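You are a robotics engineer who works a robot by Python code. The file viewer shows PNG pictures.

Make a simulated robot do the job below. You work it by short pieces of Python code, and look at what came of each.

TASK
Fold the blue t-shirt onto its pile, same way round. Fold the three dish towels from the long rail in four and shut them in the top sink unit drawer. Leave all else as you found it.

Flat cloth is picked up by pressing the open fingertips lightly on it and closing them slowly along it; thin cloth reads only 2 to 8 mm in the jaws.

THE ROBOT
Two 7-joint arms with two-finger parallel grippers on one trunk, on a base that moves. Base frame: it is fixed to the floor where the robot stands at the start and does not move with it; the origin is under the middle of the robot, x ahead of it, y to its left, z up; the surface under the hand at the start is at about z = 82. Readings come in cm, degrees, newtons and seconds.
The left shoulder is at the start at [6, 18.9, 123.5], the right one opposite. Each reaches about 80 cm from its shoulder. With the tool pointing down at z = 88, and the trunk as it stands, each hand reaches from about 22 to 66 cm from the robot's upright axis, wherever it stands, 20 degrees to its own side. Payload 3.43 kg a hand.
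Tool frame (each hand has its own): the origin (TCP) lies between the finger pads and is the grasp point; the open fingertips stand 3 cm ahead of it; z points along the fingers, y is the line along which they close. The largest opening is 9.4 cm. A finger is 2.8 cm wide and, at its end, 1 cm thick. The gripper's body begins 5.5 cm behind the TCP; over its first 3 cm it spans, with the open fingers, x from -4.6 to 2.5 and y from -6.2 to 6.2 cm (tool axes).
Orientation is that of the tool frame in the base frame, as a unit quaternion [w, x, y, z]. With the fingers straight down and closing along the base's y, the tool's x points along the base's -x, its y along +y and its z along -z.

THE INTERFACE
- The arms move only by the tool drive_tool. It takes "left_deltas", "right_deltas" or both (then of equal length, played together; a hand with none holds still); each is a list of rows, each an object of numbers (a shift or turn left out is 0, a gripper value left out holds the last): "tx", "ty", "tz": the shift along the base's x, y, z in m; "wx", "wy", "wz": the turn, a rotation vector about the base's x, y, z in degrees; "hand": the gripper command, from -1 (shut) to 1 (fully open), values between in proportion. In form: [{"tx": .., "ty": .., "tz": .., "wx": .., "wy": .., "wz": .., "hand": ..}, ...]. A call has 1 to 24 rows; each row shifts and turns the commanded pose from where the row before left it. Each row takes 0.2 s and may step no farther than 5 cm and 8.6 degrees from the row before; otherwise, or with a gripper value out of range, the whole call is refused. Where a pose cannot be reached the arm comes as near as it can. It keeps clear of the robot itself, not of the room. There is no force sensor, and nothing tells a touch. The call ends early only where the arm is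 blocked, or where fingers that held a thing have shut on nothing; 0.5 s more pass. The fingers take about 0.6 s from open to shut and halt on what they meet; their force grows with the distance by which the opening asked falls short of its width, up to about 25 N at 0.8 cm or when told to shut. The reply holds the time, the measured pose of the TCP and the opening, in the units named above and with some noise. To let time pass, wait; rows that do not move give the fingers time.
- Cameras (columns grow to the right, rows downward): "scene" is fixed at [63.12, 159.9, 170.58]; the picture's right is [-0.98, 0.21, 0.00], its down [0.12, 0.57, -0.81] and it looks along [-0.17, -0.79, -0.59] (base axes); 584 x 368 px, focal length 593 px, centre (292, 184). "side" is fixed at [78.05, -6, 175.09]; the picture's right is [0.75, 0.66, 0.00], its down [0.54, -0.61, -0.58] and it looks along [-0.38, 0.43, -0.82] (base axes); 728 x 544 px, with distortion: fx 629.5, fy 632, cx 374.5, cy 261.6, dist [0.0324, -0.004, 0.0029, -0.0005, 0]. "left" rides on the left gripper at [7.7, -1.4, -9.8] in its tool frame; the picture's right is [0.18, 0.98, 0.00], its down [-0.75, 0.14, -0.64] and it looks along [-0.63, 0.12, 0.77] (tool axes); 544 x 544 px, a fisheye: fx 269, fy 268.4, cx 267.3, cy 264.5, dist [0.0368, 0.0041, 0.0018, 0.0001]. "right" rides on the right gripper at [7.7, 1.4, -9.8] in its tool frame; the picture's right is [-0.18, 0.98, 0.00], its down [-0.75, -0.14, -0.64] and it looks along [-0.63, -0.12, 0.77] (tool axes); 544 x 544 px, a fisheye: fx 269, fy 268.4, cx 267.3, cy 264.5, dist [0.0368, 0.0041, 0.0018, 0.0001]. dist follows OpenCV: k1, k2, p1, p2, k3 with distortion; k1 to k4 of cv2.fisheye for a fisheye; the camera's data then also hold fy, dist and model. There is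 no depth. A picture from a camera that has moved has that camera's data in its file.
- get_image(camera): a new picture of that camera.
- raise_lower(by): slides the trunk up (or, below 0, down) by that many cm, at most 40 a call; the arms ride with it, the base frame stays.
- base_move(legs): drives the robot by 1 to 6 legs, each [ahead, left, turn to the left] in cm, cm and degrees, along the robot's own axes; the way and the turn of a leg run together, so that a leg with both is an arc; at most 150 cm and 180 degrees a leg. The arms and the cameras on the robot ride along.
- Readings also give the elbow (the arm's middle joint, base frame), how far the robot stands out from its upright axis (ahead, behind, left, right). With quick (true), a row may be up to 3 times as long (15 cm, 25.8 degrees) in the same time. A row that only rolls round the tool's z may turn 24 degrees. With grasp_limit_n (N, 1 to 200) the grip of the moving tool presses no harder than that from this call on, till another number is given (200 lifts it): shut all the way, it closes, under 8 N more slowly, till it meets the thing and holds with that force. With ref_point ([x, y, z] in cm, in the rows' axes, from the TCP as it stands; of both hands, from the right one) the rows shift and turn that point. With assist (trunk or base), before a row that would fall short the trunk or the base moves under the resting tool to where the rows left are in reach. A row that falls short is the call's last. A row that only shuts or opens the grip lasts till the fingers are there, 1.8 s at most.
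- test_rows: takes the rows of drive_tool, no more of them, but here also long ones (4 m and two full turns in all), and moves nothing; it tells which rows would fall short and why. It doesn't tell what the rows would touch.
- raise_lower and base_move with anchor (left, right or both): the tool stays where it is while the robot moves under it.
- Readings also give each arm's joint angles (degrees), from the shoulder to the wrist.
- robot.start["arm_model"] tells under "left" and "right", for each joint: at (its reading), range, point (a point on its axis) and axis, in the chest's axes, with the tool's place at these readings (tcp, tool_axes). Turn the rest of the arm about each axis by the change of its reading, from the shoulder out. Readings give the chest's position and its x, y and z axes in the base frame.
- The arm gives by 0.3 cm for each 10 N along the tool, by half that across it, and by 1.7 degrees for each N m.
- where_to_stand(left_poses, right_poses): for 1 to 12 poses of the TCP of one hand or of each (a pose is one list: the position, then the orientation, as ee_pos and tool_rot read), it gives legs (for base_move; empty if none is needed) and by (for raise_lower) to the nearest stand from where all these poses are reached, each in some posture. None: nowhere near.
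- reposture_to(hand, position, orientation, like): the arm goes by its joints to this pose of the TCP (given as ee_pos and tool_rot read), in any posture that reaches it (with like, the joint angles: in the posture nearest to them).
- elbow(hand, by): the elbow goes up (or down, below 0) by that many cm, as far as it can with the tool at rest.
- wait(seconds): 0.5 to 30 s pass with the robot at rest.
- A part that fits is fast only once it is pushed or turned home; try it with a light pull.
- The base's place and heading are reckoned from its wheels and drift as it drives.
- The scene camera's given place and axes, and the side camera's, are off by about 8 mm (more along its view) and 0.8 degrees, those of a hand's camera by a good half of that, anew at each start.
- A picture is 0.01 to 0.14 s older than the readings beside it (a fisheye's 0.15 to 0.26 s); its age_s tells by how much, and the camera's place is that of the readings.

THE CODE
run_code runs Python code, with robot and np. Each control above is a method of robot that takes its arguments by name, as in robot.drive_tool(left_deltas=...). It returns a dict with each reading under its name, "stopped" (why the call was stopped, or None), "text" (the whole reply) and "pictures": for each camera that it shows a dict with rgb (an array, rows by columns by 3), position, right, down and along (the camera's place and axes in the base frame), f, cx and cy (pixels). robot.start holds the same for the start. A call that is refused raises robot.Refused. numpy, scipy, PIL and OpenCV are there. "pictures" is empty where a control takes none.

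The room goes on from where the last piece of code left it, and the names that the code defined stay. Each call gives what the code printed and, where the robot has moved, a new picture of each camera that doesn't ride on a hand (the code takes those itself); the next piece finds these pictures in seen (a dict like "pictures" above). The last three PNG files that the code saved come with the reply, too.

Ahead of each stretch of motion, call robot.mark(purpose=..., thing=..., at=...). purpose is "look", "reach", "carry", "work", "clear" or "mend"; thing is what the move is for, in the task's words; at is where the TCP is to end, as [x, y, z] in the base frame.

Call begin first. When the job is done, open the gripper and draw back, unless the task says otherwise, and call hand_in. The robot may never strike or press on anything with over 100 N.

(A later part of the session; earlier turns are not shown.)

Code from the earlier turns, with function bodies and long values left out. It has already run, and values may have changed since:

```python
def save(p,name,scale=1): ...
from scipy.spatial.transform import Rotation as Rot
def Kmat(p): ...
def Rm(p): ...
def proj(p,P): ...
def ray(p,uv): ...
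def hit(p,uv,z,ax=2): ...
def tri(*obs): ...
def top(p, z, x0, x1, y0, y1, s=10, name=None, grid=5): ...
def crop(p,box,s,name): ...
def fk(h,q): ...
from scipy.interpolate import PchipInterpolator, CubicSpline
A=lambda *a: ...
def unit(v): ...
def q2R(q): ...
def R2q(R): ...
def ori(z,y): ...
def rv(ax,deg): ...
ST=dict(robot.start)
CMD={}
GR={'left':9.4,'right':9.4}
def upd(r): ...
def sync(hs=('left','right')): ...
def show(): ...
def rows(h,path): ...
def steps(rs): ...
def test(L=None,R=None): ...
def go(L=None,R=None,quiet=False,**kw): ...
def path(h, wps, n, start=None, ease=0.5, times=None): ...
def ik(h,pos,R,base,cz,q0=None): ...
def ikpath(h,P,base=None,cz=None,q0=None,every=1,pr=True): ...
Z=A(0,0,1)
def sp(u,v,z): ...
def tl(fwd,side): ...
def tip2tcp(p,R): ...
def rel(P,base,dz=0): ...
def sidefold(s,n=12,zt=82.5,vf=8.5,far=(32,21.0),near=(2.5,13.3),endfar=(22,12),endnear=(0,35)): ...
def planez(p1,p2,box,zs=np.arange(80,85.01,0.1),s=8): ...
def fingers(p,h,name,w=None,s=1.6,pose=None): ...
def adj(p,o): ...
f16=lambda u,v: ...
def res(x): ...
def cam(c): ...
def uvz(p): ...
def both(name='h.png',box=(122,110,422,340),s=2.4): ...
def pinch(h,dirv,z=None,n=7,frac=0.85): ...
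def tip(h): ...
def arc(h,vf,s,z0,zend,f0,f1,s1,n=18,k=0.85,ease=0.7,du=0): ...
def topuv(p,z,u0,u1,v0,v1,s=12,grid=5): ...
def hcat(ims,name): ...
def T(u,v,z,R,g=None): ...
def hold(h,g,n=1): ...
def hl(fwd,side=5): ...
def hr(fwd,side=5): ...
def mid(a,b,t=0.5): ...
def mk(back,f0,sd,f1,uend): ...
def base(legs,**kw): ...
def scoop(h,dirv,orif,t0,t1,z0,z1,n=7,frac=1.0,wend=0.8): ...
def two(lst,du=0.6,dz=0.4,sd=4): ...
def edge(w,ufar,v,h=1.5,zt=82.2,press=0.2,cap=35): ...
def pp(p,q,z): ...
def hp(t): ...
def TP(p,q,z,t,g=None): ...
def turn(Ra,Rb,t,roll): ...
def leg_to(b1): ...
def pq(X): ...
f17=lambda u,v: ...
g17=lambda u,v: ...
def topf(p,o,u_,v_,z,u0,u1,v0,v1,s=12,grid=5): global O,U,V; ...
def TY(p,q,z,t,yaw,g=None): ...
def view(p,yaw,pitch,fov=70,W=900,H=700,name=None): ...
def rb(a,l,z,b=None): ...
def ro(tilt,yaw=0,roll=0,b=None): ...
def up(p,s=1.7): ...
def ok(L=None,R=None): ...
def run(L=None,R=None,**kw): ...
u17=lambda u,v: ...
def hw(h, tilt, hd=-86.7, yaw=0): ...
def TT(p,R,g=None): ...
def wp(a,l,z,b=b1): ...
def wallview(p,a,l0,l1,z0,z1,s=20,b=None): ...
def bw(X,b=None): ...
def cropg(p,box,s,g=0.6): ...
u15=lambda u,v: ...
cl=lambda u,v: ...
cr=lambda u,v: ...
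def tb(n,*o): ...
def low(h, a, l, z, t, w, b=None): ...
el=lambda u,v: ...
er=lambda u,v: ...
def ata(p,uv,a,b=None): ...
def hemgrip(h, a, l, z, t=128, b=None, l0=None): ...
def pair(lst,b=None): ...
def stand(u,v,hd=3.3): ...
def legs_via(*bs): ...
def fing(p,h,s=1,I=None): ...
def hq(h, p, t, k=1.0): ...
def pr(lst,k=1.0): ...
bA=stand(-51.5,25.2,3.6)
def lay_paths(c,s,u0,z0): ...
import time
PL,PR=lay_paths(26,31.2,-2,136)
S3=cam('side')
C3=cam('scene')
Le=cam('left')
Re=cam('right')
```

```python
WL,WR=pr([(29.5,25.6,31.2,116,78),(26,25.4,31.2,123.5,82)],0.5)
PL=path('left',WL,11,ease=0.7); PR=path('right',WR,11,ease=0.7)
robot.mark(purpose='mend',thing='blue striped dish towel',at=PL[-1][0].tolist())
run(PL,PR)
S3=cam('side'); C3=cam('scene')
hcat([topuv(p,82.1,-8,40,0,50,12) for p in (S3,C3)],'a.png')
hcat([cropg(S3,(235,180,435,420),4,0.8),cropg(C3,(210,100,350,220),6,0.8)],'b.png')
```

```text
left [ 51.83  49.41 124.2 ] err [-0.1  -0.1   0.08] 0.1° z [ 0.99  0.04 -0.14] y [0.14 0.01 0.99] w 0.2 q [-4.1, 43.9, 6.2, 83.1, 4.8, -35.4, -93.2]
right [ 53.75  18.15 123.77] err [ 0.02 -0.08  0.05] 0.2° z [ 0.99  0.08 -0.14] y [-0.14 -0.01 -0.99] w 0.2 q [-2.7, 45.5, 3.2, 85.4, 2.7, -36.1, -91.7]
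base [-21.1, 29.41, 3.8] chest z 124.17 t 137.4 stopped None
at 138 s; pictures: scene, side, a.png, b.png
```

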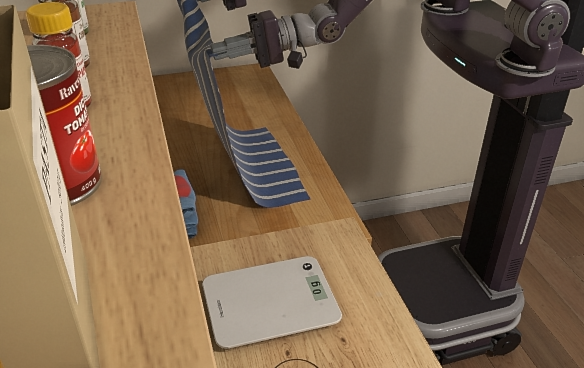

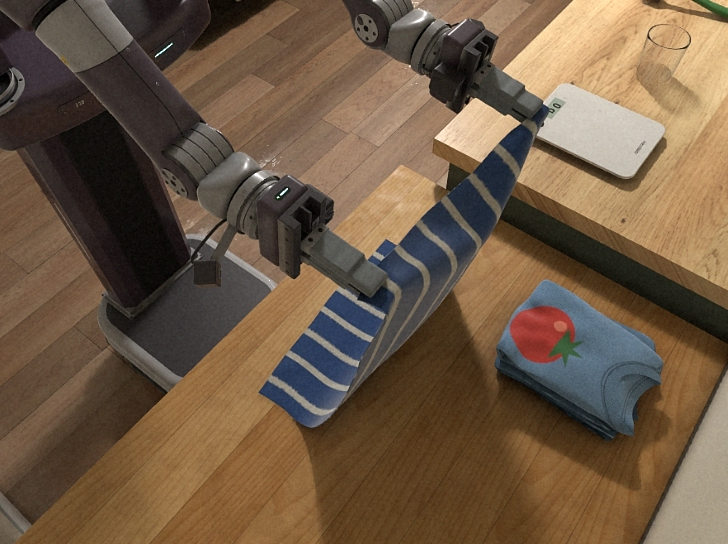

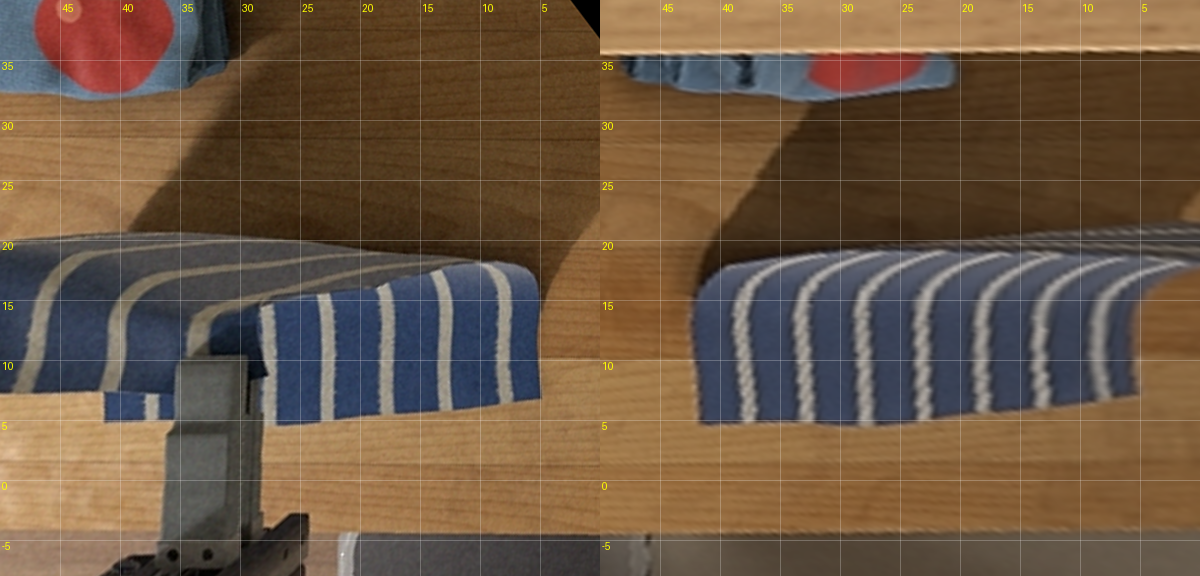

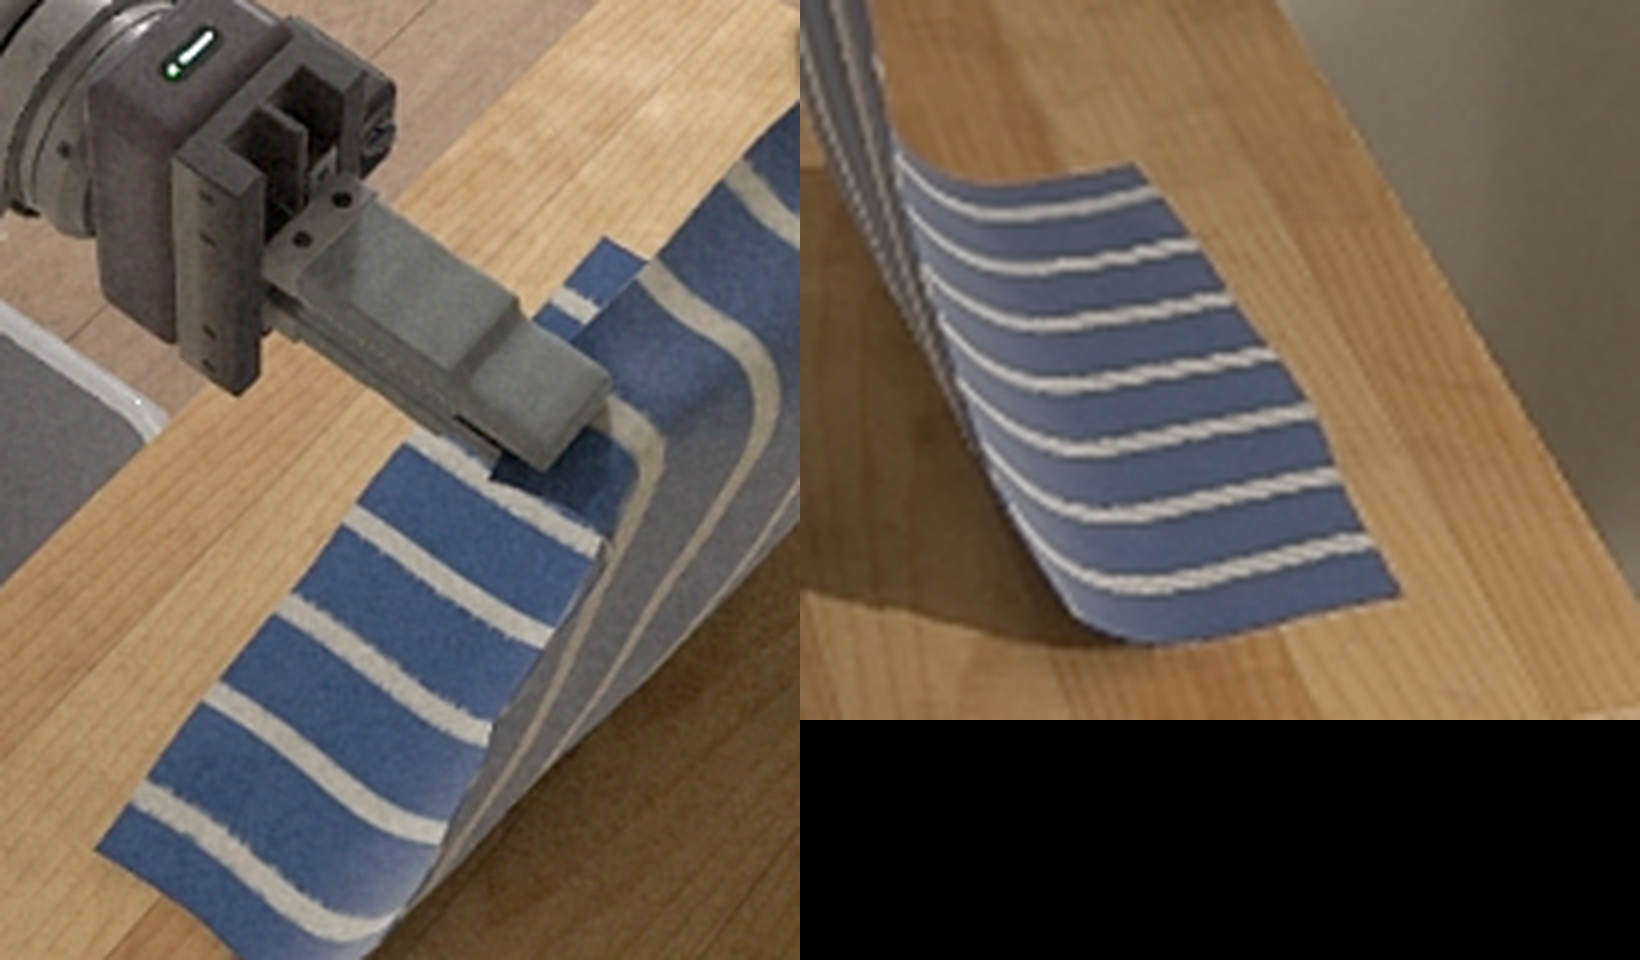

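```python
print(fing(S3,'right'),fing(C3,'left'))
P,R=A(ST['right_ee_pos']),q2R(ST['right_tool_rot'])
for uv,x in(((370.3,297),1.3),((387,275.8),-1.3)):
    X=P+R.apply([x,-1.1,3]); print(uvz(hit(S3,uv,X[2]))[0]-uvz(X))
```

```text
[[363.8 297.1]
 [361.7 307.3]
 [379.6 278.5]
 [377.1 289. ]] [[212.7  53.8]
 [210.3  43.4]
 [210.7  48.5]
 [208.3  38.3]]
[0.49 0.38 0.  ]
[0.39 0.68 0.  ]
at 138 s; pictures: none, as the robot has not moved
```

```python
WL,WR=pr([(27,24.5,31.4,113,74,0),(22.5,23.6,31.6,105,68,-0.2),(14.5,23,31.8,98,62,-0.4),(9.6,22.8,31.8,90.5,60,-0.5),(8.0,22.8,31.8,83.8,58,-0.5)],0.3)
PL=path('left',WL,22,ease=0.7); PR=path('right',WR,22,ease=0.7)
robot.mark(purpose='work',thing='blue striped dish towel',at=PL[-1][0].tolist())
run(PL,PR)
S3=cam('side'); C3=cam('scene'); Le,Re=both(box=(50,30,490,370),s=1.7)
hcat([topuv(p,82.3,-8,40,0,50,12) for p in (S3,C3)],'a.png')
```

```text
left [34.   46.13 85.66] err [-0.02 -0.05  0.07] 0.3° z [ 0.85  0.03 -0.53] y [0.53 0.03 0.85] w 0.2 q [-9.5, 68.8, 28.3, 84.3, 7.9, -59.4, -88.9]
right [36.93 14.43 85.27] err [0.08 0.02 0.08] 0.3° z [ 0.85  0.06 -0.53] y [-0.53 -0.03 -0.85] w 0.2 q [0.2, 71.7, 24.5, 85.3, -0.6, -59.7, -89.8]
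base [-21.1, 29.41, 3.8] chest z 123.51 t 143.2 stopped None
at 143 s; pictures: scene, side, h.png, a.png
```

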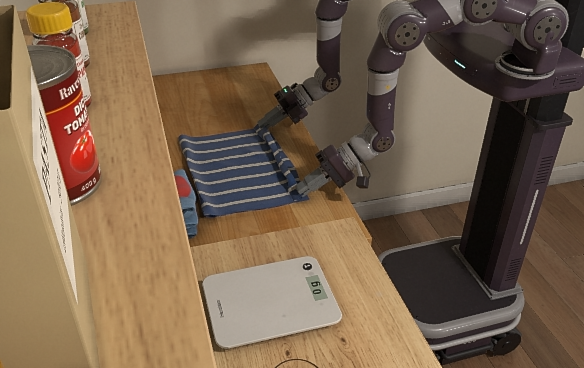

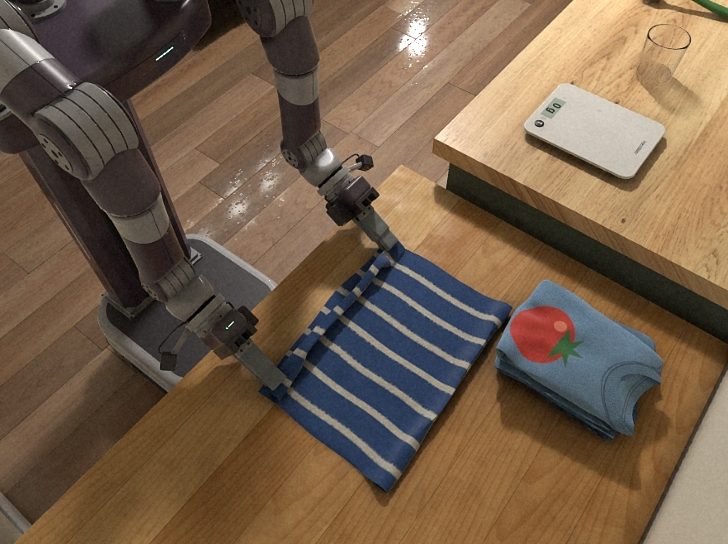

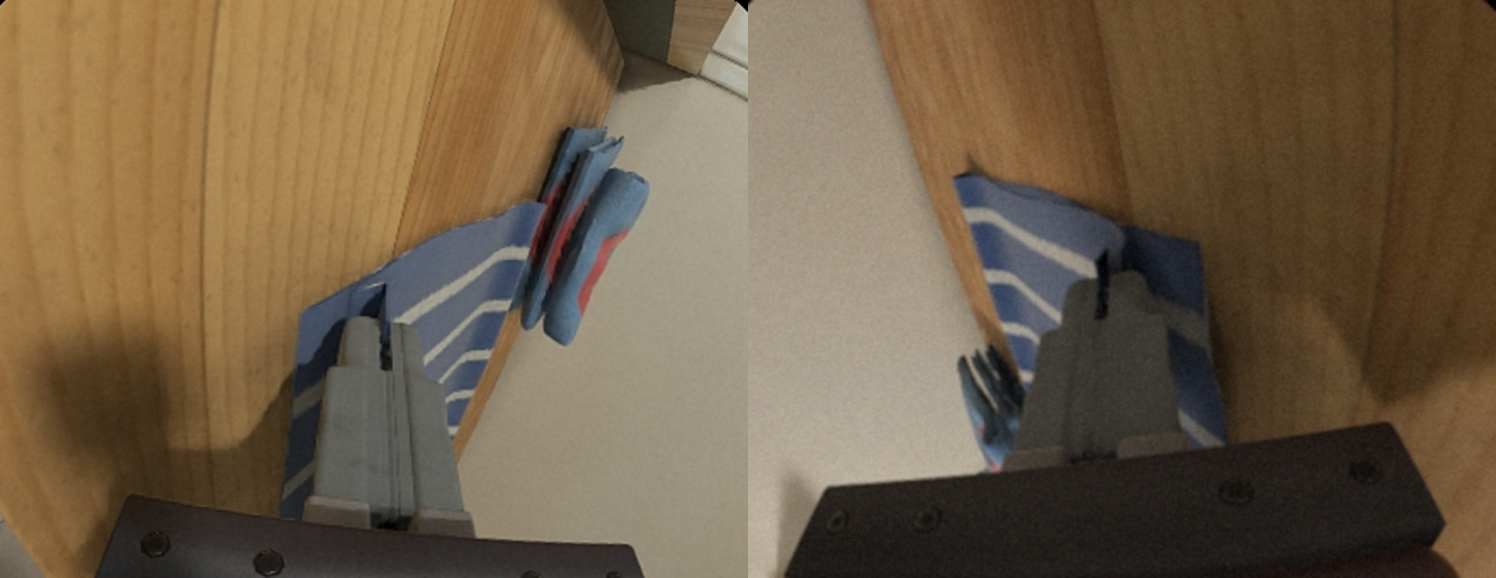

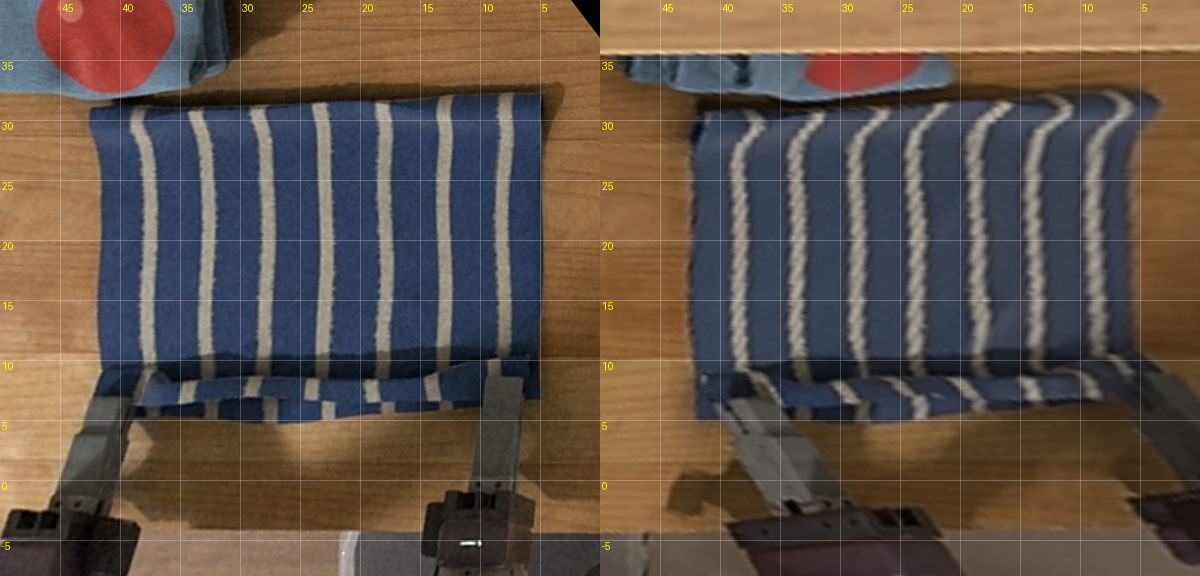

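```python
def fold2(vr,vl,un,uf,n=8,d=3.3,ffar=(6,20),sfar=22,snear=42,fn=0):
    # tips from the right edge over to the left edge
    v0=vr+d; v1=vl-d; c=(v0+v1)/2; r=(v1-v0)/2; F=[];N=[]
    for i in range(n+1):
        t=i/n; a=np.pi*t
        for u,out,f,s,z0 in((uf,F,ffar[0]+(ffar[1]-ffar[0])*t,sfar,82.0),(un,N,fn,snear,82.4)):
            out.append(T(u,c-r*np.cos(a),z0+0.72*r*np.sin(a)+1.7*t,tl(f,-s*t)))
    return N,F
for u,v in((-27,23),(-27,28),(-24,26),(-30,28),(-27,32)):
    N,F=fold2(5,41.5,8.5,28); b=stand(u,v); print(u,v)
    pre=[T(8.5,20,92,tl(0,0))]; preF=[T(24,2,92,tl(6,0))]
    test(rel(pre+N,b),rel(preF+F,b))
```

```text
-27 23
[array([ 27.8, 104.3]), array([ 12.5, 101.1])] [10, 10]
left hand would fall short: row 1, 2, 3, 4, 5, 6, 7, 8, 9, 10 (row 1: joint 5 at its end (1 is at the shoulder); short by 1.5 cm and 6.0 degrees; another posture of the arm reaches the last pose; with assist the robot looks for a place from which the rows are in reach)
right hand would fall short: row 1, 2, 3, 5, 6, 7, 8, 9, 10 (row 1: joint 5, 7 at its end (1 is at the shoulder); short by 1.0 cm and 9.0 degrees; no clear posture reaches the last pose from here; it does with the base 0.0 cm ahead and 10.0 to the left and the trunk moved by -30.0; with assist the robot looks for a place from which the rows are in reach)
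-27 28
[array([ 30.9, 104.3]), array([ 13.6, 101.1])] [10, 10]
left hand would fall short: row 1, 2, 3, 4, 5, 6, 7, 8, 9, 10 (row 1: joint 5 at its end (1 is at the shoulder); short by 2.4 cm and 8.0 degrees; another posture of the arm reaches the last pose; with assist the robot looks for a place from which the rows are in reach)
right hand would fall short: row 1, 2, 3, 4, 5, 6, 7, 8, 9, 10 (row 1: joint 7 at its end (1 is at the shoulder); short by 1.8 cm and 14.0 degrees; the last pose is in reach with the trunk moved by -35.0 cm; with assist the robot looks for a place from which the rows are in reach)
-24 26
[array([ 31.8, 104.3]), array([ 14.4, 101.1])] [10, 10]
left hand would fall short: row 1, 2, 3, 4, 5, 6, 7, 8 (row 1: joint 5 at its end (1 is at the shoulder); short by 1.6 cm and 5.0 degrees; another posture of the arm reaches the last pose; with assist the robot looks for a place from which the rows are in reach)
right hand would fall short: row 1, 2, 5, 6, 7, 8, 9 (row 1: the arm can't take that pose from this posture; short by 2.0 cm and 14.0 degrees; the last pose is in reach with the trunk moved by -40.0 cm; with assist the robot looks for a place from which the rows are in reach)
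-30 28
[array([ 29. , 104.3]), array([ 12.6, 101.1])] [10, 10]
left hand would fall short: row 1, 2, 3, 4, 5, 6, 7, 8, 9, 10 (row 1: joint 5 at its end (1 is at the shoulder); short by 2.6 cm and 10.0 degrees; another posture of the arm reaches the last pose; with assist the robot looks for a place from which the rows are in reach)
right hand would fall short: row 1, 2, 3, 4, 5, 6, 7, 8, 9, 10 (row 1: joint 7 at its end (1 is at the shoulder); short by 2.1 cm and 17.0 degrees; the last pose is in reach with the trunk moved by -25.0 cm; with assist the robot looks for a place from which the rows are in reach)
-27 32
[array([ 33.8, 104.3]), array([ 16.1, 101.1])] [10, 10]
left hand would fall short: row 1, 2, 3, 4, 5, 6, 7, 8, 9, 10 (row 1: joint 5 at its end (1 is at the shoulder); short by 3.3 cm and 10.0 degrees; another posture of the arm reaches the last pose; with assist the robot looks for a place from which the rows are in reach)
right hand would fall short: row 1, 2, 3, 4, 6, 7, 8, 9, 10 (row 1: the arm can't take that pose from this posture; short by 3.5 cm and 22.0 degrees; the last pose is in reach with the trunk moved by -35.0 cm; with assist the robot looks for a place from which the rows are in reach)
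at 143 s; pictures: scene, side
```

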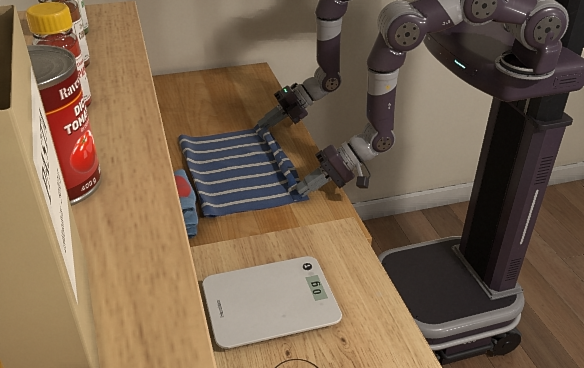

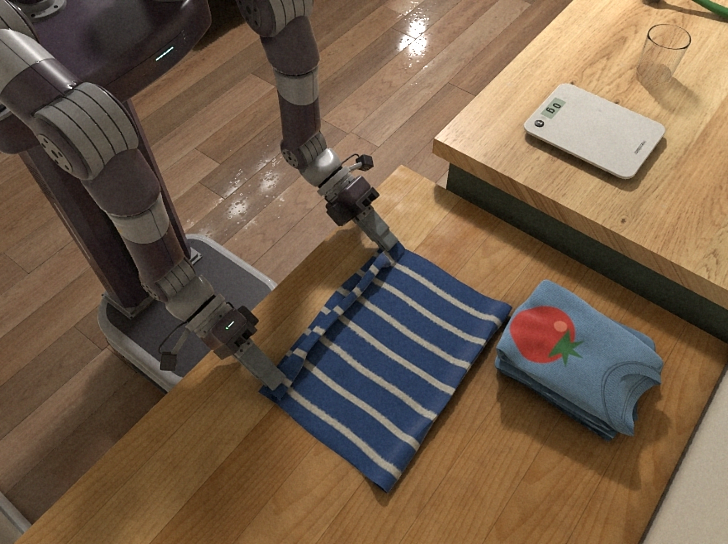

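```python
def relpath(uL,uR):
    Lp=[TT(rb(57,18.85,90),ro(45,0,-90)),TT(rb(52,18.85,92),ro(20,0,-45)),TT(rb(uL,18.85,92),ro(0,0,0))]
    Rp=[TT(rb(57,-18.85,90),ro(45,0,90)),TT(rb(53,-18.85,92),ro(20,0,45)),TT(rb(uR,-18.85,92),ro(0,0,0))]
    return Lp,Rp
Lp,Rp=relpath(46,52)
for u,v,sn in((-27,23,42),(-27,27,42),(-24,24,42),(-30,27,42),(-30,23,35),(-27,27,30)):
    N,F=fold2(5,41.5,8.5,28,snear=sn,sfar=18,ffar=(6,22)); b=stand(u,v); print(u,v,sn)
    test(Lp+rel([T(9,8,90,tl(0,0))]+N,b),Rp+rel([T(28,7,90,tl(6,0))]+F,b))
```

```text
-27 23 42
[array([35.4, 51.2]), array([ 8.1, 51.2])] [13, 13]
left hand would fall short: row 3, 4, 5, 6, 7, 8, 9, 10, 11, 12, 13 (row 3: the arm can't take that pose from this posture; short by 4.0 cm and 40.0 degrees; another posture of the arm reaches the last pose; with assist the robot looks for a place from which the rows are in reach)
right hand would fall short: row 3, 4, 5, 6, 7, 9, 10, 11, 12, 13 (row 3: the arm can't take that pose from this posture; short by 0.2 cm and 45.0 degrees; the last pose is in reach with the trunk moved by -25.0 cm; with assist the robot looks for a place from which the rows are in reach)
-27 27 42
[array([39.2, 51.2]), array([ 8.1, 51.2])] [13, 13]
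left hand would fall short: row 3, 4, 5, 6, 7, 8, 9, 10, 11, 12, 13 (row 3: the arm can't take that pose from this posture; short by 4.0 cm and 40.0 degrees; another posture of the arm reaches the last pose; with assist the robot looks for a place from which the rows are in reach)
right hand would fall short: row 3, 4, 5, 6, 7, 9, 10, 11, 12, 13 (row 3: the arm can't take that pose from this posture; short by 0.2 cm and 45.0 degrees; the last pose is in reach with the trunk moved by -35.0 cm; with assist the robot looks for a place from which the rows are in reach)
-24 24 42
[array([37.2, 51.2]), array([ 8.1, 51.2])] [13, 13]
left hand would fall short: row 3, 4, 5, 6, 7, 8, 9, 10, 11, 12, 13 (row 3: the arm can't take that pose from this posture; short by 4.0 cm and 40.0 degrees; another posture of the arm reaches the last pose; with assist the robot looks for a place from which the rows are in reach)
right hand would fall short: row 3, 4, 5, 9, 10, 11, 12, 13 (row 3: the arm can't take that pose from this posture; short by 0.2 cm and 45.0 degrees; the last pose is in reach with the trunk moved by -40.0 cm; with assist the robot looks for a place from which the rows are in reach)
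-30 27 42
[array([38.5, 51.2]), array([ 8.1, 51.2])] [13, 13]
left hand would fall short: row 3, 4, 5, 6, 7, 8, 9, 10, 11, 12, 13 (row 3: the arm can't take that pose from this posture; short by 4.0 cm and 40.0 degrees; another posture of the arm reaches the last pose; with assist the robot looks for a place from which the rows are in reach)
right hand would fall short: row 3, 4, 5, 6, 7, 10, 11, 12, 13 (row 3: the arm can't take that pose from this posture; short by 0.2 cm and 45.0 degrees; the last pose is in reach with the trunk moved by -25.0 cm; with assist the robot looks for a place from which the rows are in reach)
-30 23 35
[array([34.6, 51.2]), array([ 8.1, 51.2])] [13, 13]
left hand would fall short: row 3, 4, 5, 6, 7, 8, 9, 10, 11, 12, 13 (row 3: the arm can't take that pose from this posture; short by 4.0 cm and 40.0 degrees; another posture of the arm reaches the last pose; with assist the robot looks for a place from which the rows are in reach)
right hand would fall short: row 3, 4, 5, 6, 7, 9, 10, 11, 12, 13 (row 3: the arm can't take that pose from this posture; short by 0.2 cm and 45.0 degrees; no clear posture reaches the last pose from here; it does with the base 0.0 cm ahead and 10.0 to the left and the trunk moved by -15.0; with assist the robot looks for a place from which the rows are in reach)
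-27 27 30
[array([39.2, 51.2]), array([ 8.1, 51.2])] [13, 13]
left hand would fall short: row 3, 4, 5, 6, 7, 8, 9, 10, 11, 12, 13 (row 3: the arm can't take that pose from this posture; short by 4.0 cm and 40.0 degrees; another posture of the arm reaches the last pose; with assist the robot looks for a place from which the rows are in reach)
right hand would fall short: row 3, 4, 5, 6, 7, 9, 10, 11, 12, 13 (row 3: the arm can't take that pose from this posture; short by 0.2 cm and 45.0 degrees; the last pose is in reach with the trunk moved by -35.0 cm; with assist the robot looks for a place from which the rows are in reach)
at 143 s; pictures: scene, side
```

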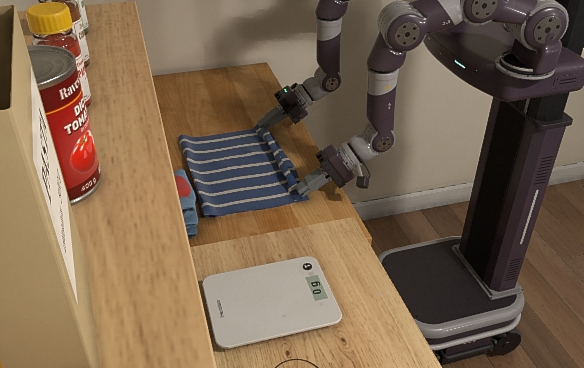

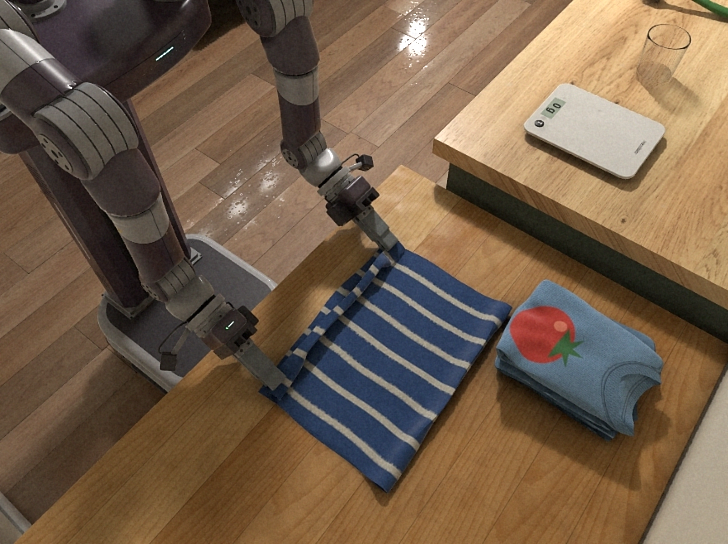

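```python
def shoulder(h,b=None): return rb(5.8,18.85 if h=='left' else -18.85,0,b)
def tocyl(h,pose,b=None):
    b=ST['robot x, y, heading'] if b is None else b
    p,R=pose[0],pose[1]; zt=R.as_matrix()[:,2]; t=A(p)+3*zt; w=A(p)-20.5*zt
    d=w-shoulder(h,b); az=np.arctan2(d[1],d[0]); e=A(np.cos(az),np.sin(az),0); n=np.cross(Z,e)
    side=np.degrees(np.arcsin(np.clip(zt@n,-1,1))); tilt=np.degrees(np.arctan2(zt@e,-zt[2]))
    az=(np.degrees(az)-b[2]+180)%360-180
    R0_=ro(tilt,az,0,b)*Rot.from_rotvec([np.radians(-side),0,0])
    roll=-np.degrees((R0_.inv()*R).as_rotvec()[2])
    return A(az,d@e,w[2],tilt,side,roll)
def fromcyl(h,c,b=None):
    b=ST['robot x, y, heading'] if b is None else b
    az,r,z,tilt,side,roll=c
    R=ro(tilt,az,0,b)*Rot.from_rotvec([np.radians(-side),0,0])*Rot.from_rotvec([0,0,-np.radians(roll)])
    w=shoulder(h,b)+rv(Z,b[2]+az).apply([r,0,0])+z*Z
    return w+20.5*R.as_matrix()[:,2],R
def cpath(h,wps,n,start=None,ease=0.5,times=None):
    st=(CMD[h][0],CMD[h][1],GR[h]) if start is None else start
    g0=GR[h] if st[2] is None else st[2]
    C=[tocyl(h,st)]; G=[g0]; P=[st]
    for w in wps:
        c=tocyl(h,w)
        if abs(c[5]-C[-1][5])>200: c[5]-=360*np.sign(c[5]-C[-1][5])
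        C.append(c); G.append(G[-1] if w[2] is None else w[2]); P.append(w)
    if times is None:
        d=[max(np.linalg.norm(A(P[i+1][0])-P[i][0])/5,np.degrees((P[i+1][1]*P[i][1].inv()).magnitude())/8.6,0.3) for i in range(len(wps))]; T_=np.r_[0,np.cumsum(d)]
    else: T_=np.r_[0,times]
    T_=T_/T_[-1]; s=np.arange(1,n+1)/n; s=np.clip(s-ease*np.sin(2*np.pi*s)/(2*np.pi),0,1)
    cc=PchipInterpolator(T_,np.array(C))(s); gg=np.interp(s,T_,G); same=all(g==g0 for g in G)
    return [(*fromcyl(h,cc[i]),None if same else gg[i]) for i in range(n)]
for h in CMD:
    c=tocyl(h,CMD[h]); p,R=fromcyl(h,c); print(c,p-CMD[h][0],np.degrees((R*CMD[h][1].inv()).magnitude()))
Lp=[TT(rb(57,18.85,90),ro(45,0,-90)),TT(rb(50,18.85,92),ro(0,0,-90)),TT(rb(46,18.85,92),ro(0,0,0))]
Rp=[TT(rb(57,-18.85,90),ro(45,0,90)),TT(rb(52,-18.85,92),ro(0,0,90)),TT(rb(52,-18.85,92),ro(0,0,0))]
for u,v,sn in((-27,23,42),(-27,27,42),(-24,24,42),(-30,27,42),(-30,23,35),(-27,27,30)):
    N,F=fold2(5,41.5,8.5,28,snear=sn,sfar=18,ffar=(6,22)); b=stand(u,v); print(u,v,sn)
    test(Lp+rel([T(9,8,90,tl(0,0))]+N,b),Rp+rel([T(28,7,90,tl(6,0))]+F,b))
```

```text
[ -8.96  33.34  96.45  57.8    5.99 -85.24] [0. 0. 0.] 1.8062078524837294e-14
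[ 0.06 33.64 96.05 58.   -0.04 89.97] [-0. -0.  0.] 2.2713703620738608e-14
-27 23 42
[array([35.4, 90. ]), array([ 8.1, 90. ])] [13, 13]
right hand would fall short: row 13 (row 13: joint 6 at its end (1 is at the shoulder); short by 4.1 cm and 3.0 degrees; the last pose is in reach with the trunk moved by -25.0 cm; with assist the robot looks for a place from which the rows are in reach)
-27 27 42
[array([39.2, 90. ]), array([ 8.1, 90. ])] [13, 13]
every row is in reach
-24 24 42
[array([37.2, 90. ]), array([ 8.1, 90. ])] [13, 13]
every row is in reach
-30 27 42
[array([38.5, 90. ]), array([ 8.1, 90. ])] [13, 13]
right hand would fall short: row 13 (row 13: joint 6 at its end (1 is at the shoulder); short by 1.7 cm and 1.0 degrees; the last pose is in reach with the trunk moved by -25.0 cm; with assist the robot looks for a place from which the rows are in reach)
-30 23 35
[array([34.6, 90. ]), array([ 8.1, 90. ])] [13, 13]
right hand would fall short: row 12, 13 (row 12: joint 6 at its end (1 is at the shoulder); short by 3.6 cm and 2.0 degrees; no clear posture reaches the last pose from here; it does with the base 0.0 cm ahead and 10.0 to the left and the trunk moved by -15.0; with assist the robot looks for a place from which the rows are in reach)
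-27 27 30
[array([39.2, 90. ]), array([ 8.1, 90. ])] [13, 13]
every row is in reach
at 143 s; pictures: scene, side
```

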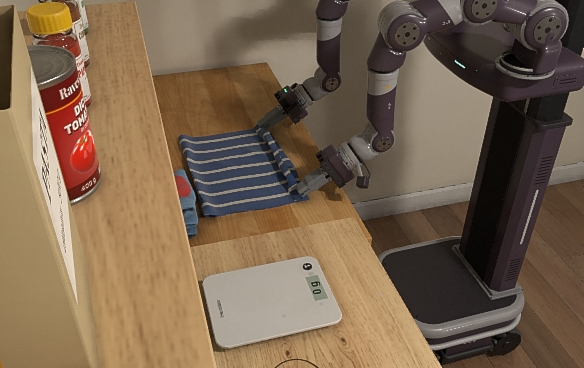

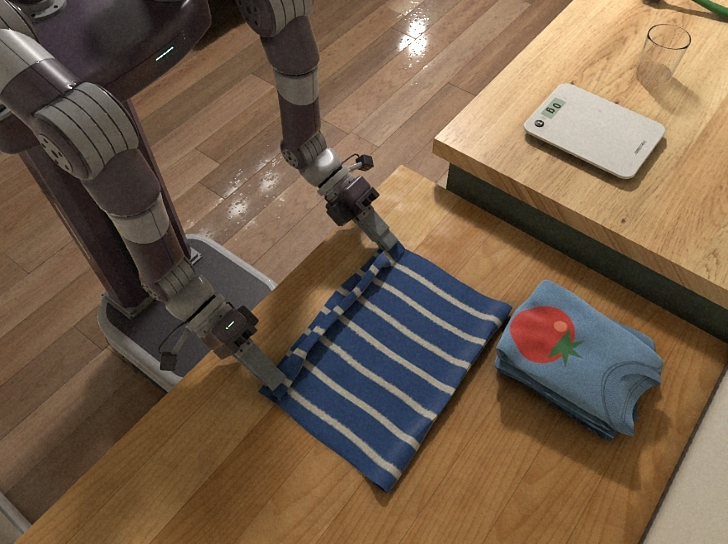

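```python
def release(h,pull=1.0,w=1.9):
    p,R=CMD[h]; e=unit(R.as_matrix()[:,2]*A(1,1,0))
    return [(p-e*pull*0.5,R,None),(p-e*pull,R,None),(p-e*pull+0.3*Z,R,w*0.7),(p-e*(pull+0.4)+0.6*Z,R,w),(p-e*(pull+1.8)+1.0*Z,R,w),(p-e*(pull+3.8)+2.0*Z,R,w),(p-e*(pull+5.5)+4*Z,R,w+0.3)]
bB=stand(-26.5,26.3,3.5)
PL=release('left'); PR=release('right')
hL,hR=rel([T(8.5,6.5,88.5,tl(0,0),4.5),T(28,6.2,88.5,tl(6,0),4.5)],bB)
PL+=cpath('left',[hL],17,start=PL[-1],ease=0.15); PR+=cpath('right',[hR],17,start=PR[-1],ease=0.15)
print([round((p+3*R.as_matrix()[:,2])[2],1) for p,R,g in PL])
robot.mark(purpose='reach',thing='blue striped dish towel',at=T(28,6.2,88.5,tl(6,0))[0].tolist())
run(PL,PR); base([leg_to(bB)])
S3=cam('side'); C3=cam('scene'); Le,Re=both(box=(50,30,490,370),s=1.7)
hcat([topuv(p,82.2,-2,38,-3,47,10) for p in (S3,Le,Re)],'a.png')
```

```text
[np.float64(84.0), np.float64(84.0), np.float64(84.3), np.float64(84.6), np.float64(85.0), np.float64(86.0), np.float64(88.0), np.float64(87.6), np.float64(87.2), np.float64(86.8), np.float64(86.5), np.float64(86.2), np.float64(86.0), np.float64(85.8), np.float64(85.7), np.float64(85.7), np.float64(85.8), np.float64(86.0), np.float64(86.3), np.float64(86.6), np.float64(87.0), np.float64(87.5), np.float64(88.0), np.float64(88.5)]
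NOT OK [[2.6 7.8]
 [2.6 7. ]] left hand would fall short: row 20, 21, 22, 23, 24 (row 20: joint 5 at its end (1 is at the shoulder); short by 0.7 cm and 2.0 degrees; no clear posture reaches the last pose from here; it does with the base 0.0 cm ahead and -10.0 to the left; with assist the robot looks for a place from which the rows are in reach)
Traceback (most recent call last):
  File "code73", line 11, in <module>
    run(PL,PR); base([leg_to(bB)])
    ~~~^^^^^^^
  File "code51", line 11, in run
    if not ok(L,R): raise RuntimeError('path not ok')
                    ^^^^^^^^^^^^^^^^^^^^^^^^^^^^^^^^^
RuntimeError: path not ok
at 143 s; pictures: scene, side
```

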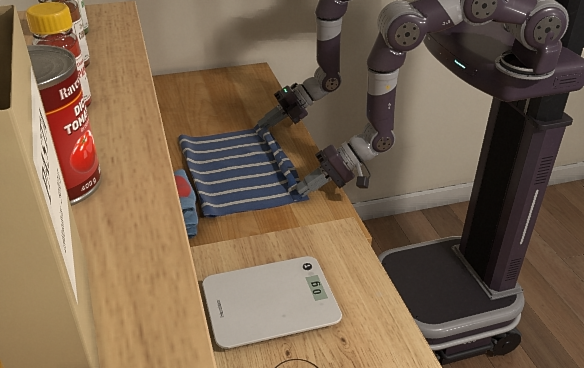

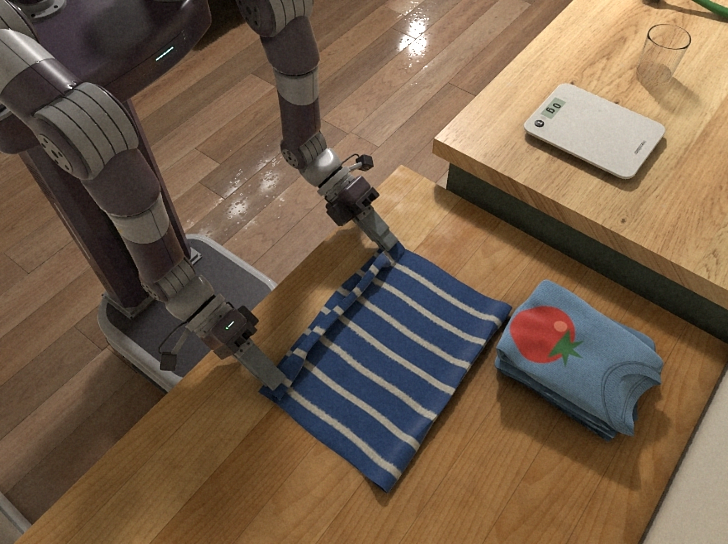

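```python
def approach2(bB,un,uf,vg,zh=88.5,w=4.5):
    PL=release('left'); PR=release('right')
    hL,hR=rel([T(un,vg,zh,tl(0,0),w),T(uf,vg,zh,tl(6,0),w)],bB)
    out=[]
    for h,P,hv in(('left',PL,hL),('right',PR,hR)):
        c0=tocyl(h,P[-1]); c1=tocyl(h,hv); c=c0+(c1-c0)*0.3; c[4]=0; c[2]+=3.5
        out.append(P+cpath(h,[(*fromcyl(h,c),3.2),hv],17,start=P[-1],ease=0.15))
    return out
for u,v,hd in((-24,24,3.3),(-24,22,3.3),(-22,21,3.3),(-25,23,12),(-27,22,18)):
    bB=stand(u,v,hd); print(u,v,hd)
    PL,PR=approach2(bB,8.5,28,6.3); test(PL,PR)
    N,F=fold2(5,41.5,8.5,28,snear=42,sfar=18,ffar=(6,22))
    test(PL[1::2]+rel([T(8.5,6.3,82.3,tl(0,0))]+N,bB),PR[1::2]+rel([T(28,6.3,82,tl(6,0))]+F,bB))
```

```text
-24 24 3.3
[array([2.6, 8. ]), array([2.6, 7. ])] [24, 24]
every row is in reach
[array([ 6.2, 15.9]), array([ 6.5, 14. ])] [22, 22]
left hand would fall short: row 10, 11, 12, 13, 14, 15, 16, 17, 18, 19, 20 (row 10: the arm can't take that pose from this posture; short by 1.6 cm and 5.0 degrees; another posture of the arm reaches the last pose; with assist the robot looks for a place from which the rows are in reach)
right hand would fall short: row 16, 17, 18, 19, 20 (row 16: the arm would meet the other arm; short by 0.9 cm and 1.0 degrees; the last pose is in reach with the trunk moved by -40.0 cm; with assist the robot looks for a place from which the rows are in reach)
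-24 22 3.3
[array([2.6, 8. ]), array([2.6, 7.1])] [24, 24]
every row is in reach
[array([ 6.2, 15.9]), array([ 6.5, 14.1])] [22, 22]
right hand would fall short: row 22 (row 22: joint 6 at its end (1 is at the shoulder); short by 1.1 cm and 1.0 degrees; the last pose is in reach with the trunk moved by -25.0 cm; with assist the robot looks for a place from which the rows are in reach)
-22 21 3.3
[array([2.6, 8. ]), array([2.6, 7.1])] [24, 24]
every row is in reach
[array([ 6.2, 15.9]), array([ 6.5, 14.1])] [22, 22]
right hand would fall short: row 11, 12, 13, 14, 15, 16, 17 (row 11: the arm can't take that pose from this posture; short by 0.3 cm and 7.0 degrees; the last pose is in reach with the trunk moved by -25.0 cm; with assist the robot looks for a place from which the rows are in reach)
-25 23 12
[array([2.7, 7.6]), array([2.6, 7.5])] [24, 24]
every row is in reach
[array([ 6.2, 15.1]), array([ 6.5, 14.9])] [22, 22]
left hand would fall short: row 10, 11, 12, 13, 14, 15, 16, 17, 18, 19, 20, 21, 22 (row 10: the arm can't take that pose from this posture; short by 2.4 cm and 7.0 degrees; another posture of the arm reaches the last pose; with assist the robot looks for a place from which the rows are in reach)
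right hand would fall short: row 17, 18, 19, 20, 21, 22 (row 17: the arm would meet the other arm; short by 1.5 cm and 1.0 degrees; the last pose is in reach with the trunk moved by -35.0 cm; with assist the robot looks for a place from which the rows are in reach)
-27 22 18
[array([2.9, 7.3]), array([2.6, 7.8])] [24, 24]
every row is in reach
[array([ 6.2, 14.5]), array([ 6.5, 15.5])] [22, 22]
left hand would fall short: row 10, 11, 12, 13, 14, 15, 16, 17, 18, 19, 20, 21, 22 (row 10: the arm can't take that pose from this posture; short by 3.6 cm and 9.0 degrees; another posture of the arm reaches the last pose; with assist the robot looks for a place from which the rows are in reach)
right hand would fall short: row 18, 19, 20, 21, 22 (row 18: the arm would meet the other arm; short by 3.9 cm and 2.0 degrees; another posture of the arm reaches the last pose; with assist the robot looks for a place from which the rows are in reach)
at 143 s; pictures: scene, side
```

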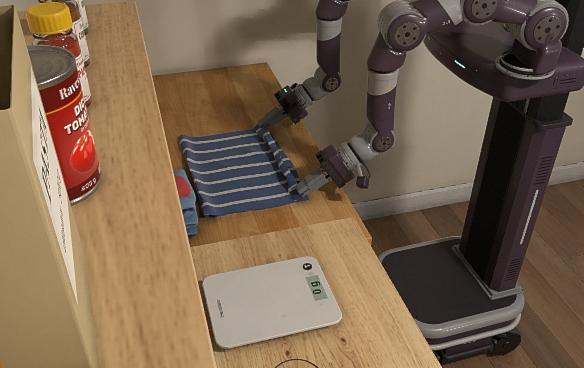

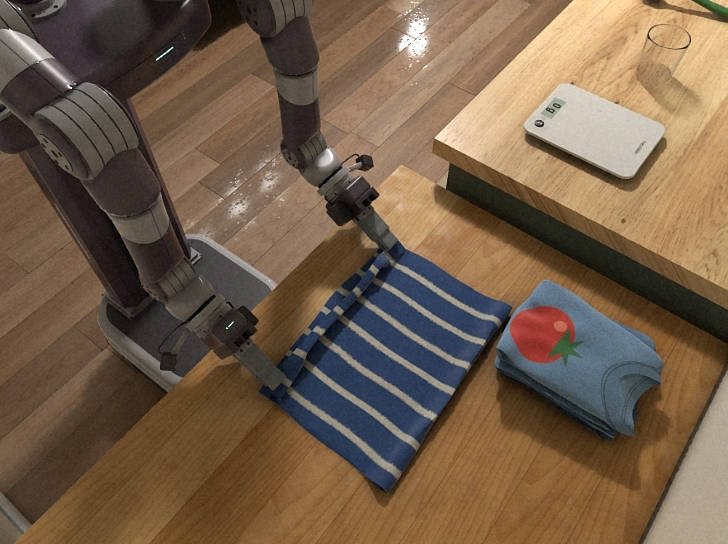

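```python
bB=stand(-24,23,3.3); PL,PR=approach2(bB,8.5,28,6.3)
robot.mark(purpose='reach',thing='blue striped dish towel',at=T(28,6.3,88.5,tl(6,0))[0].tolist())
run(PL,PR); S4=cam('side'); base([leg_to(bB)])
S3=cam('side'); C3=cam('scene'); Le,Re=both(box=(50,30,490,370),s=1.7)
hcat([topuv(p,82.2,-2,38,-3,47,10) for p in (S4,Le,Re)],'a.png')
```

```text
left [12.38 14.8  91.65] err [-0.06 -0.1   0.15] 0.5° z [-0.  0. -1.] y [-0.06  1.    0.  ] w 4.59 q [-53.7, 54.5, 16.4, 82.2, -0.1, 27.0, 53.6]
right [31.64 16.17 91.57] err [ 0.06 -0.    0.09] 0.2° z [ 0.1   0.01 -0.99] y [-0.06  1.    0.  ] w 4.52 q [-2.9, 60.5, 2.9, 93.2, -1.3, 17.4, 4.2]
base [-21.1, 29.41, 3.8] chest z 123.69 t 149.3 stopped None
left [38.99 13.59 91.53] err [0. 0. 0.] 0.0° z [-0.01  0.   -1.  ] y [-0.05  1.    0.  ] w 4.59 q [-53.7, 42.9, 42.2, 62.2, 0.0, 32.9, 53.5]
right [58.25 14.75 91.47] err [0. 0. 0.] 0.0° z [ 0.1   0.   -0.99] y [-0.05  1.   -0.  ] w 4.52 q [-2.8, 64.2, -5.0, 97.7, -1.2, 17.1, 4.1]
base [5.32, 28.79, 2.9] chest z 123.48 t 152.7 stopped None
at 153 s; pictures: scene, side, h.png, a.png
```

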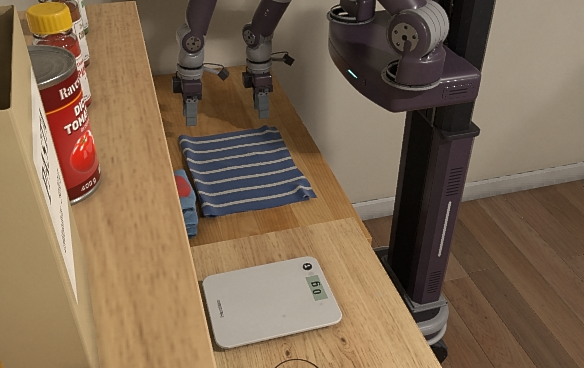

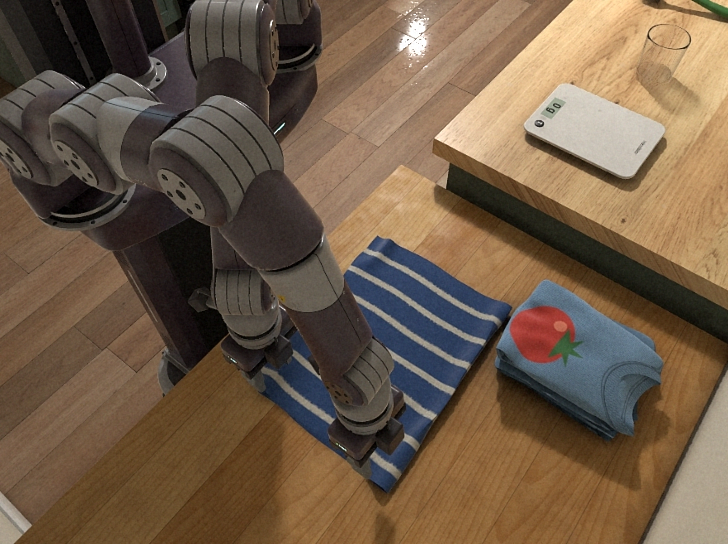

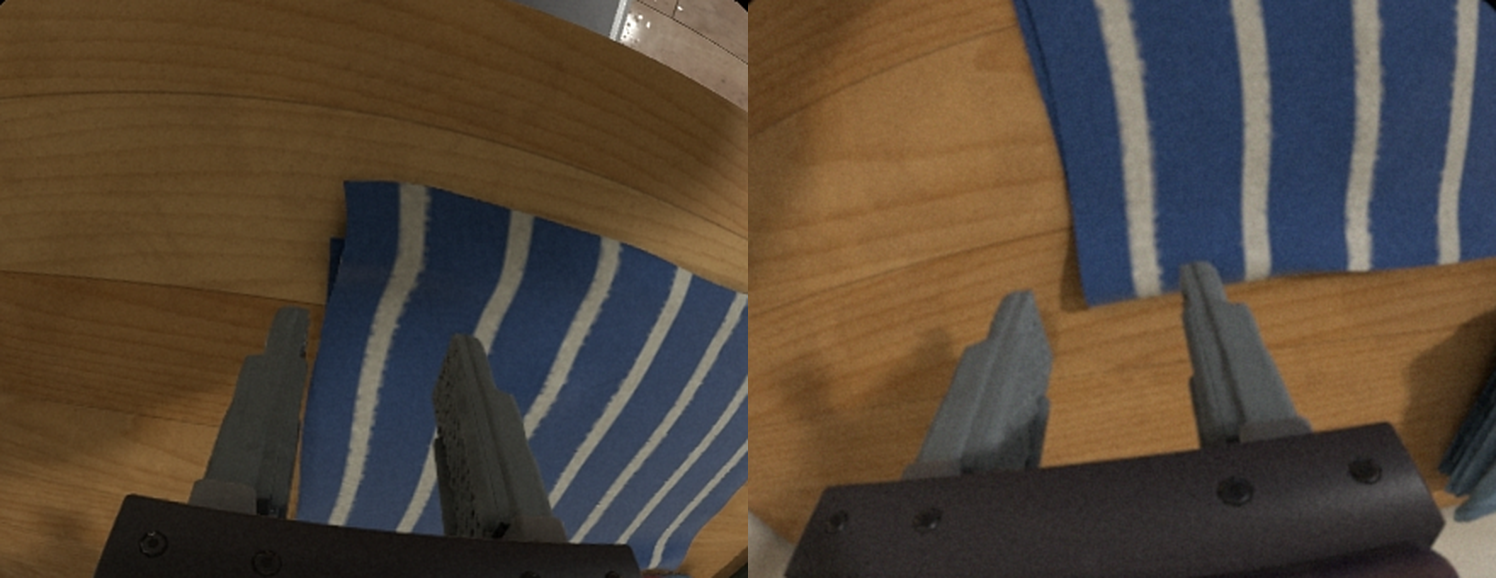

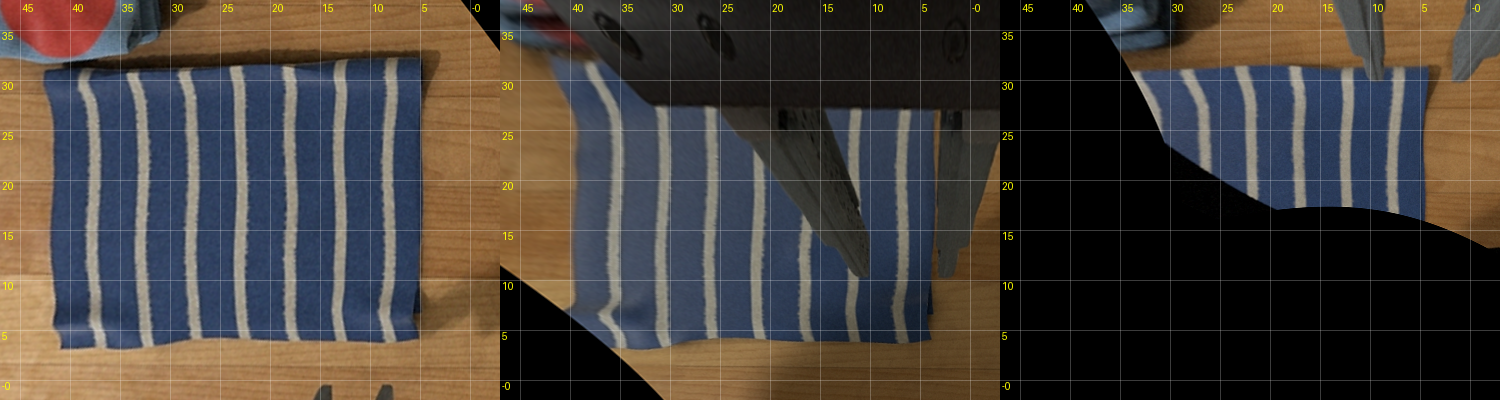

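```python
PL=path('left',[T(8.4,5.5,82.15,tl(0,0))],8,ease=0.9); PR=path('right',[T(28,6.1,81.85,tl(6,0))],8,ease=0.9)
robot.mark(purpose='reach',thing='blue striped dish towel',at=PR[-1][0].tolist())
run(PL,PR); Le,Re=both()
```

```text
left [39.29 13.19 85.51] err [-0.08  0.02  0.36] 0.2° z [-0.  0. -1.] y [-0.06  1.    0.  ] w 4.62 q [-53.6, 54.8, 40.5, 54.6, -0.1, 30.0, 54.0]
right [58.5  14.93 85.  ] err [-0.09  0.05  0.17] 0.4° z [ 0.1   0.   -0.99] y [-0.05  1.   -0.  ] w 4.49 q [-3.0, 74.3, -3.4, 89.1, -1.4, 14.0, 4.4]
base [5.32, 28.8, 2.9] chest z 123.5 t 154.8 stopped None
at 155 s; pictures: scene, side, h.png
```

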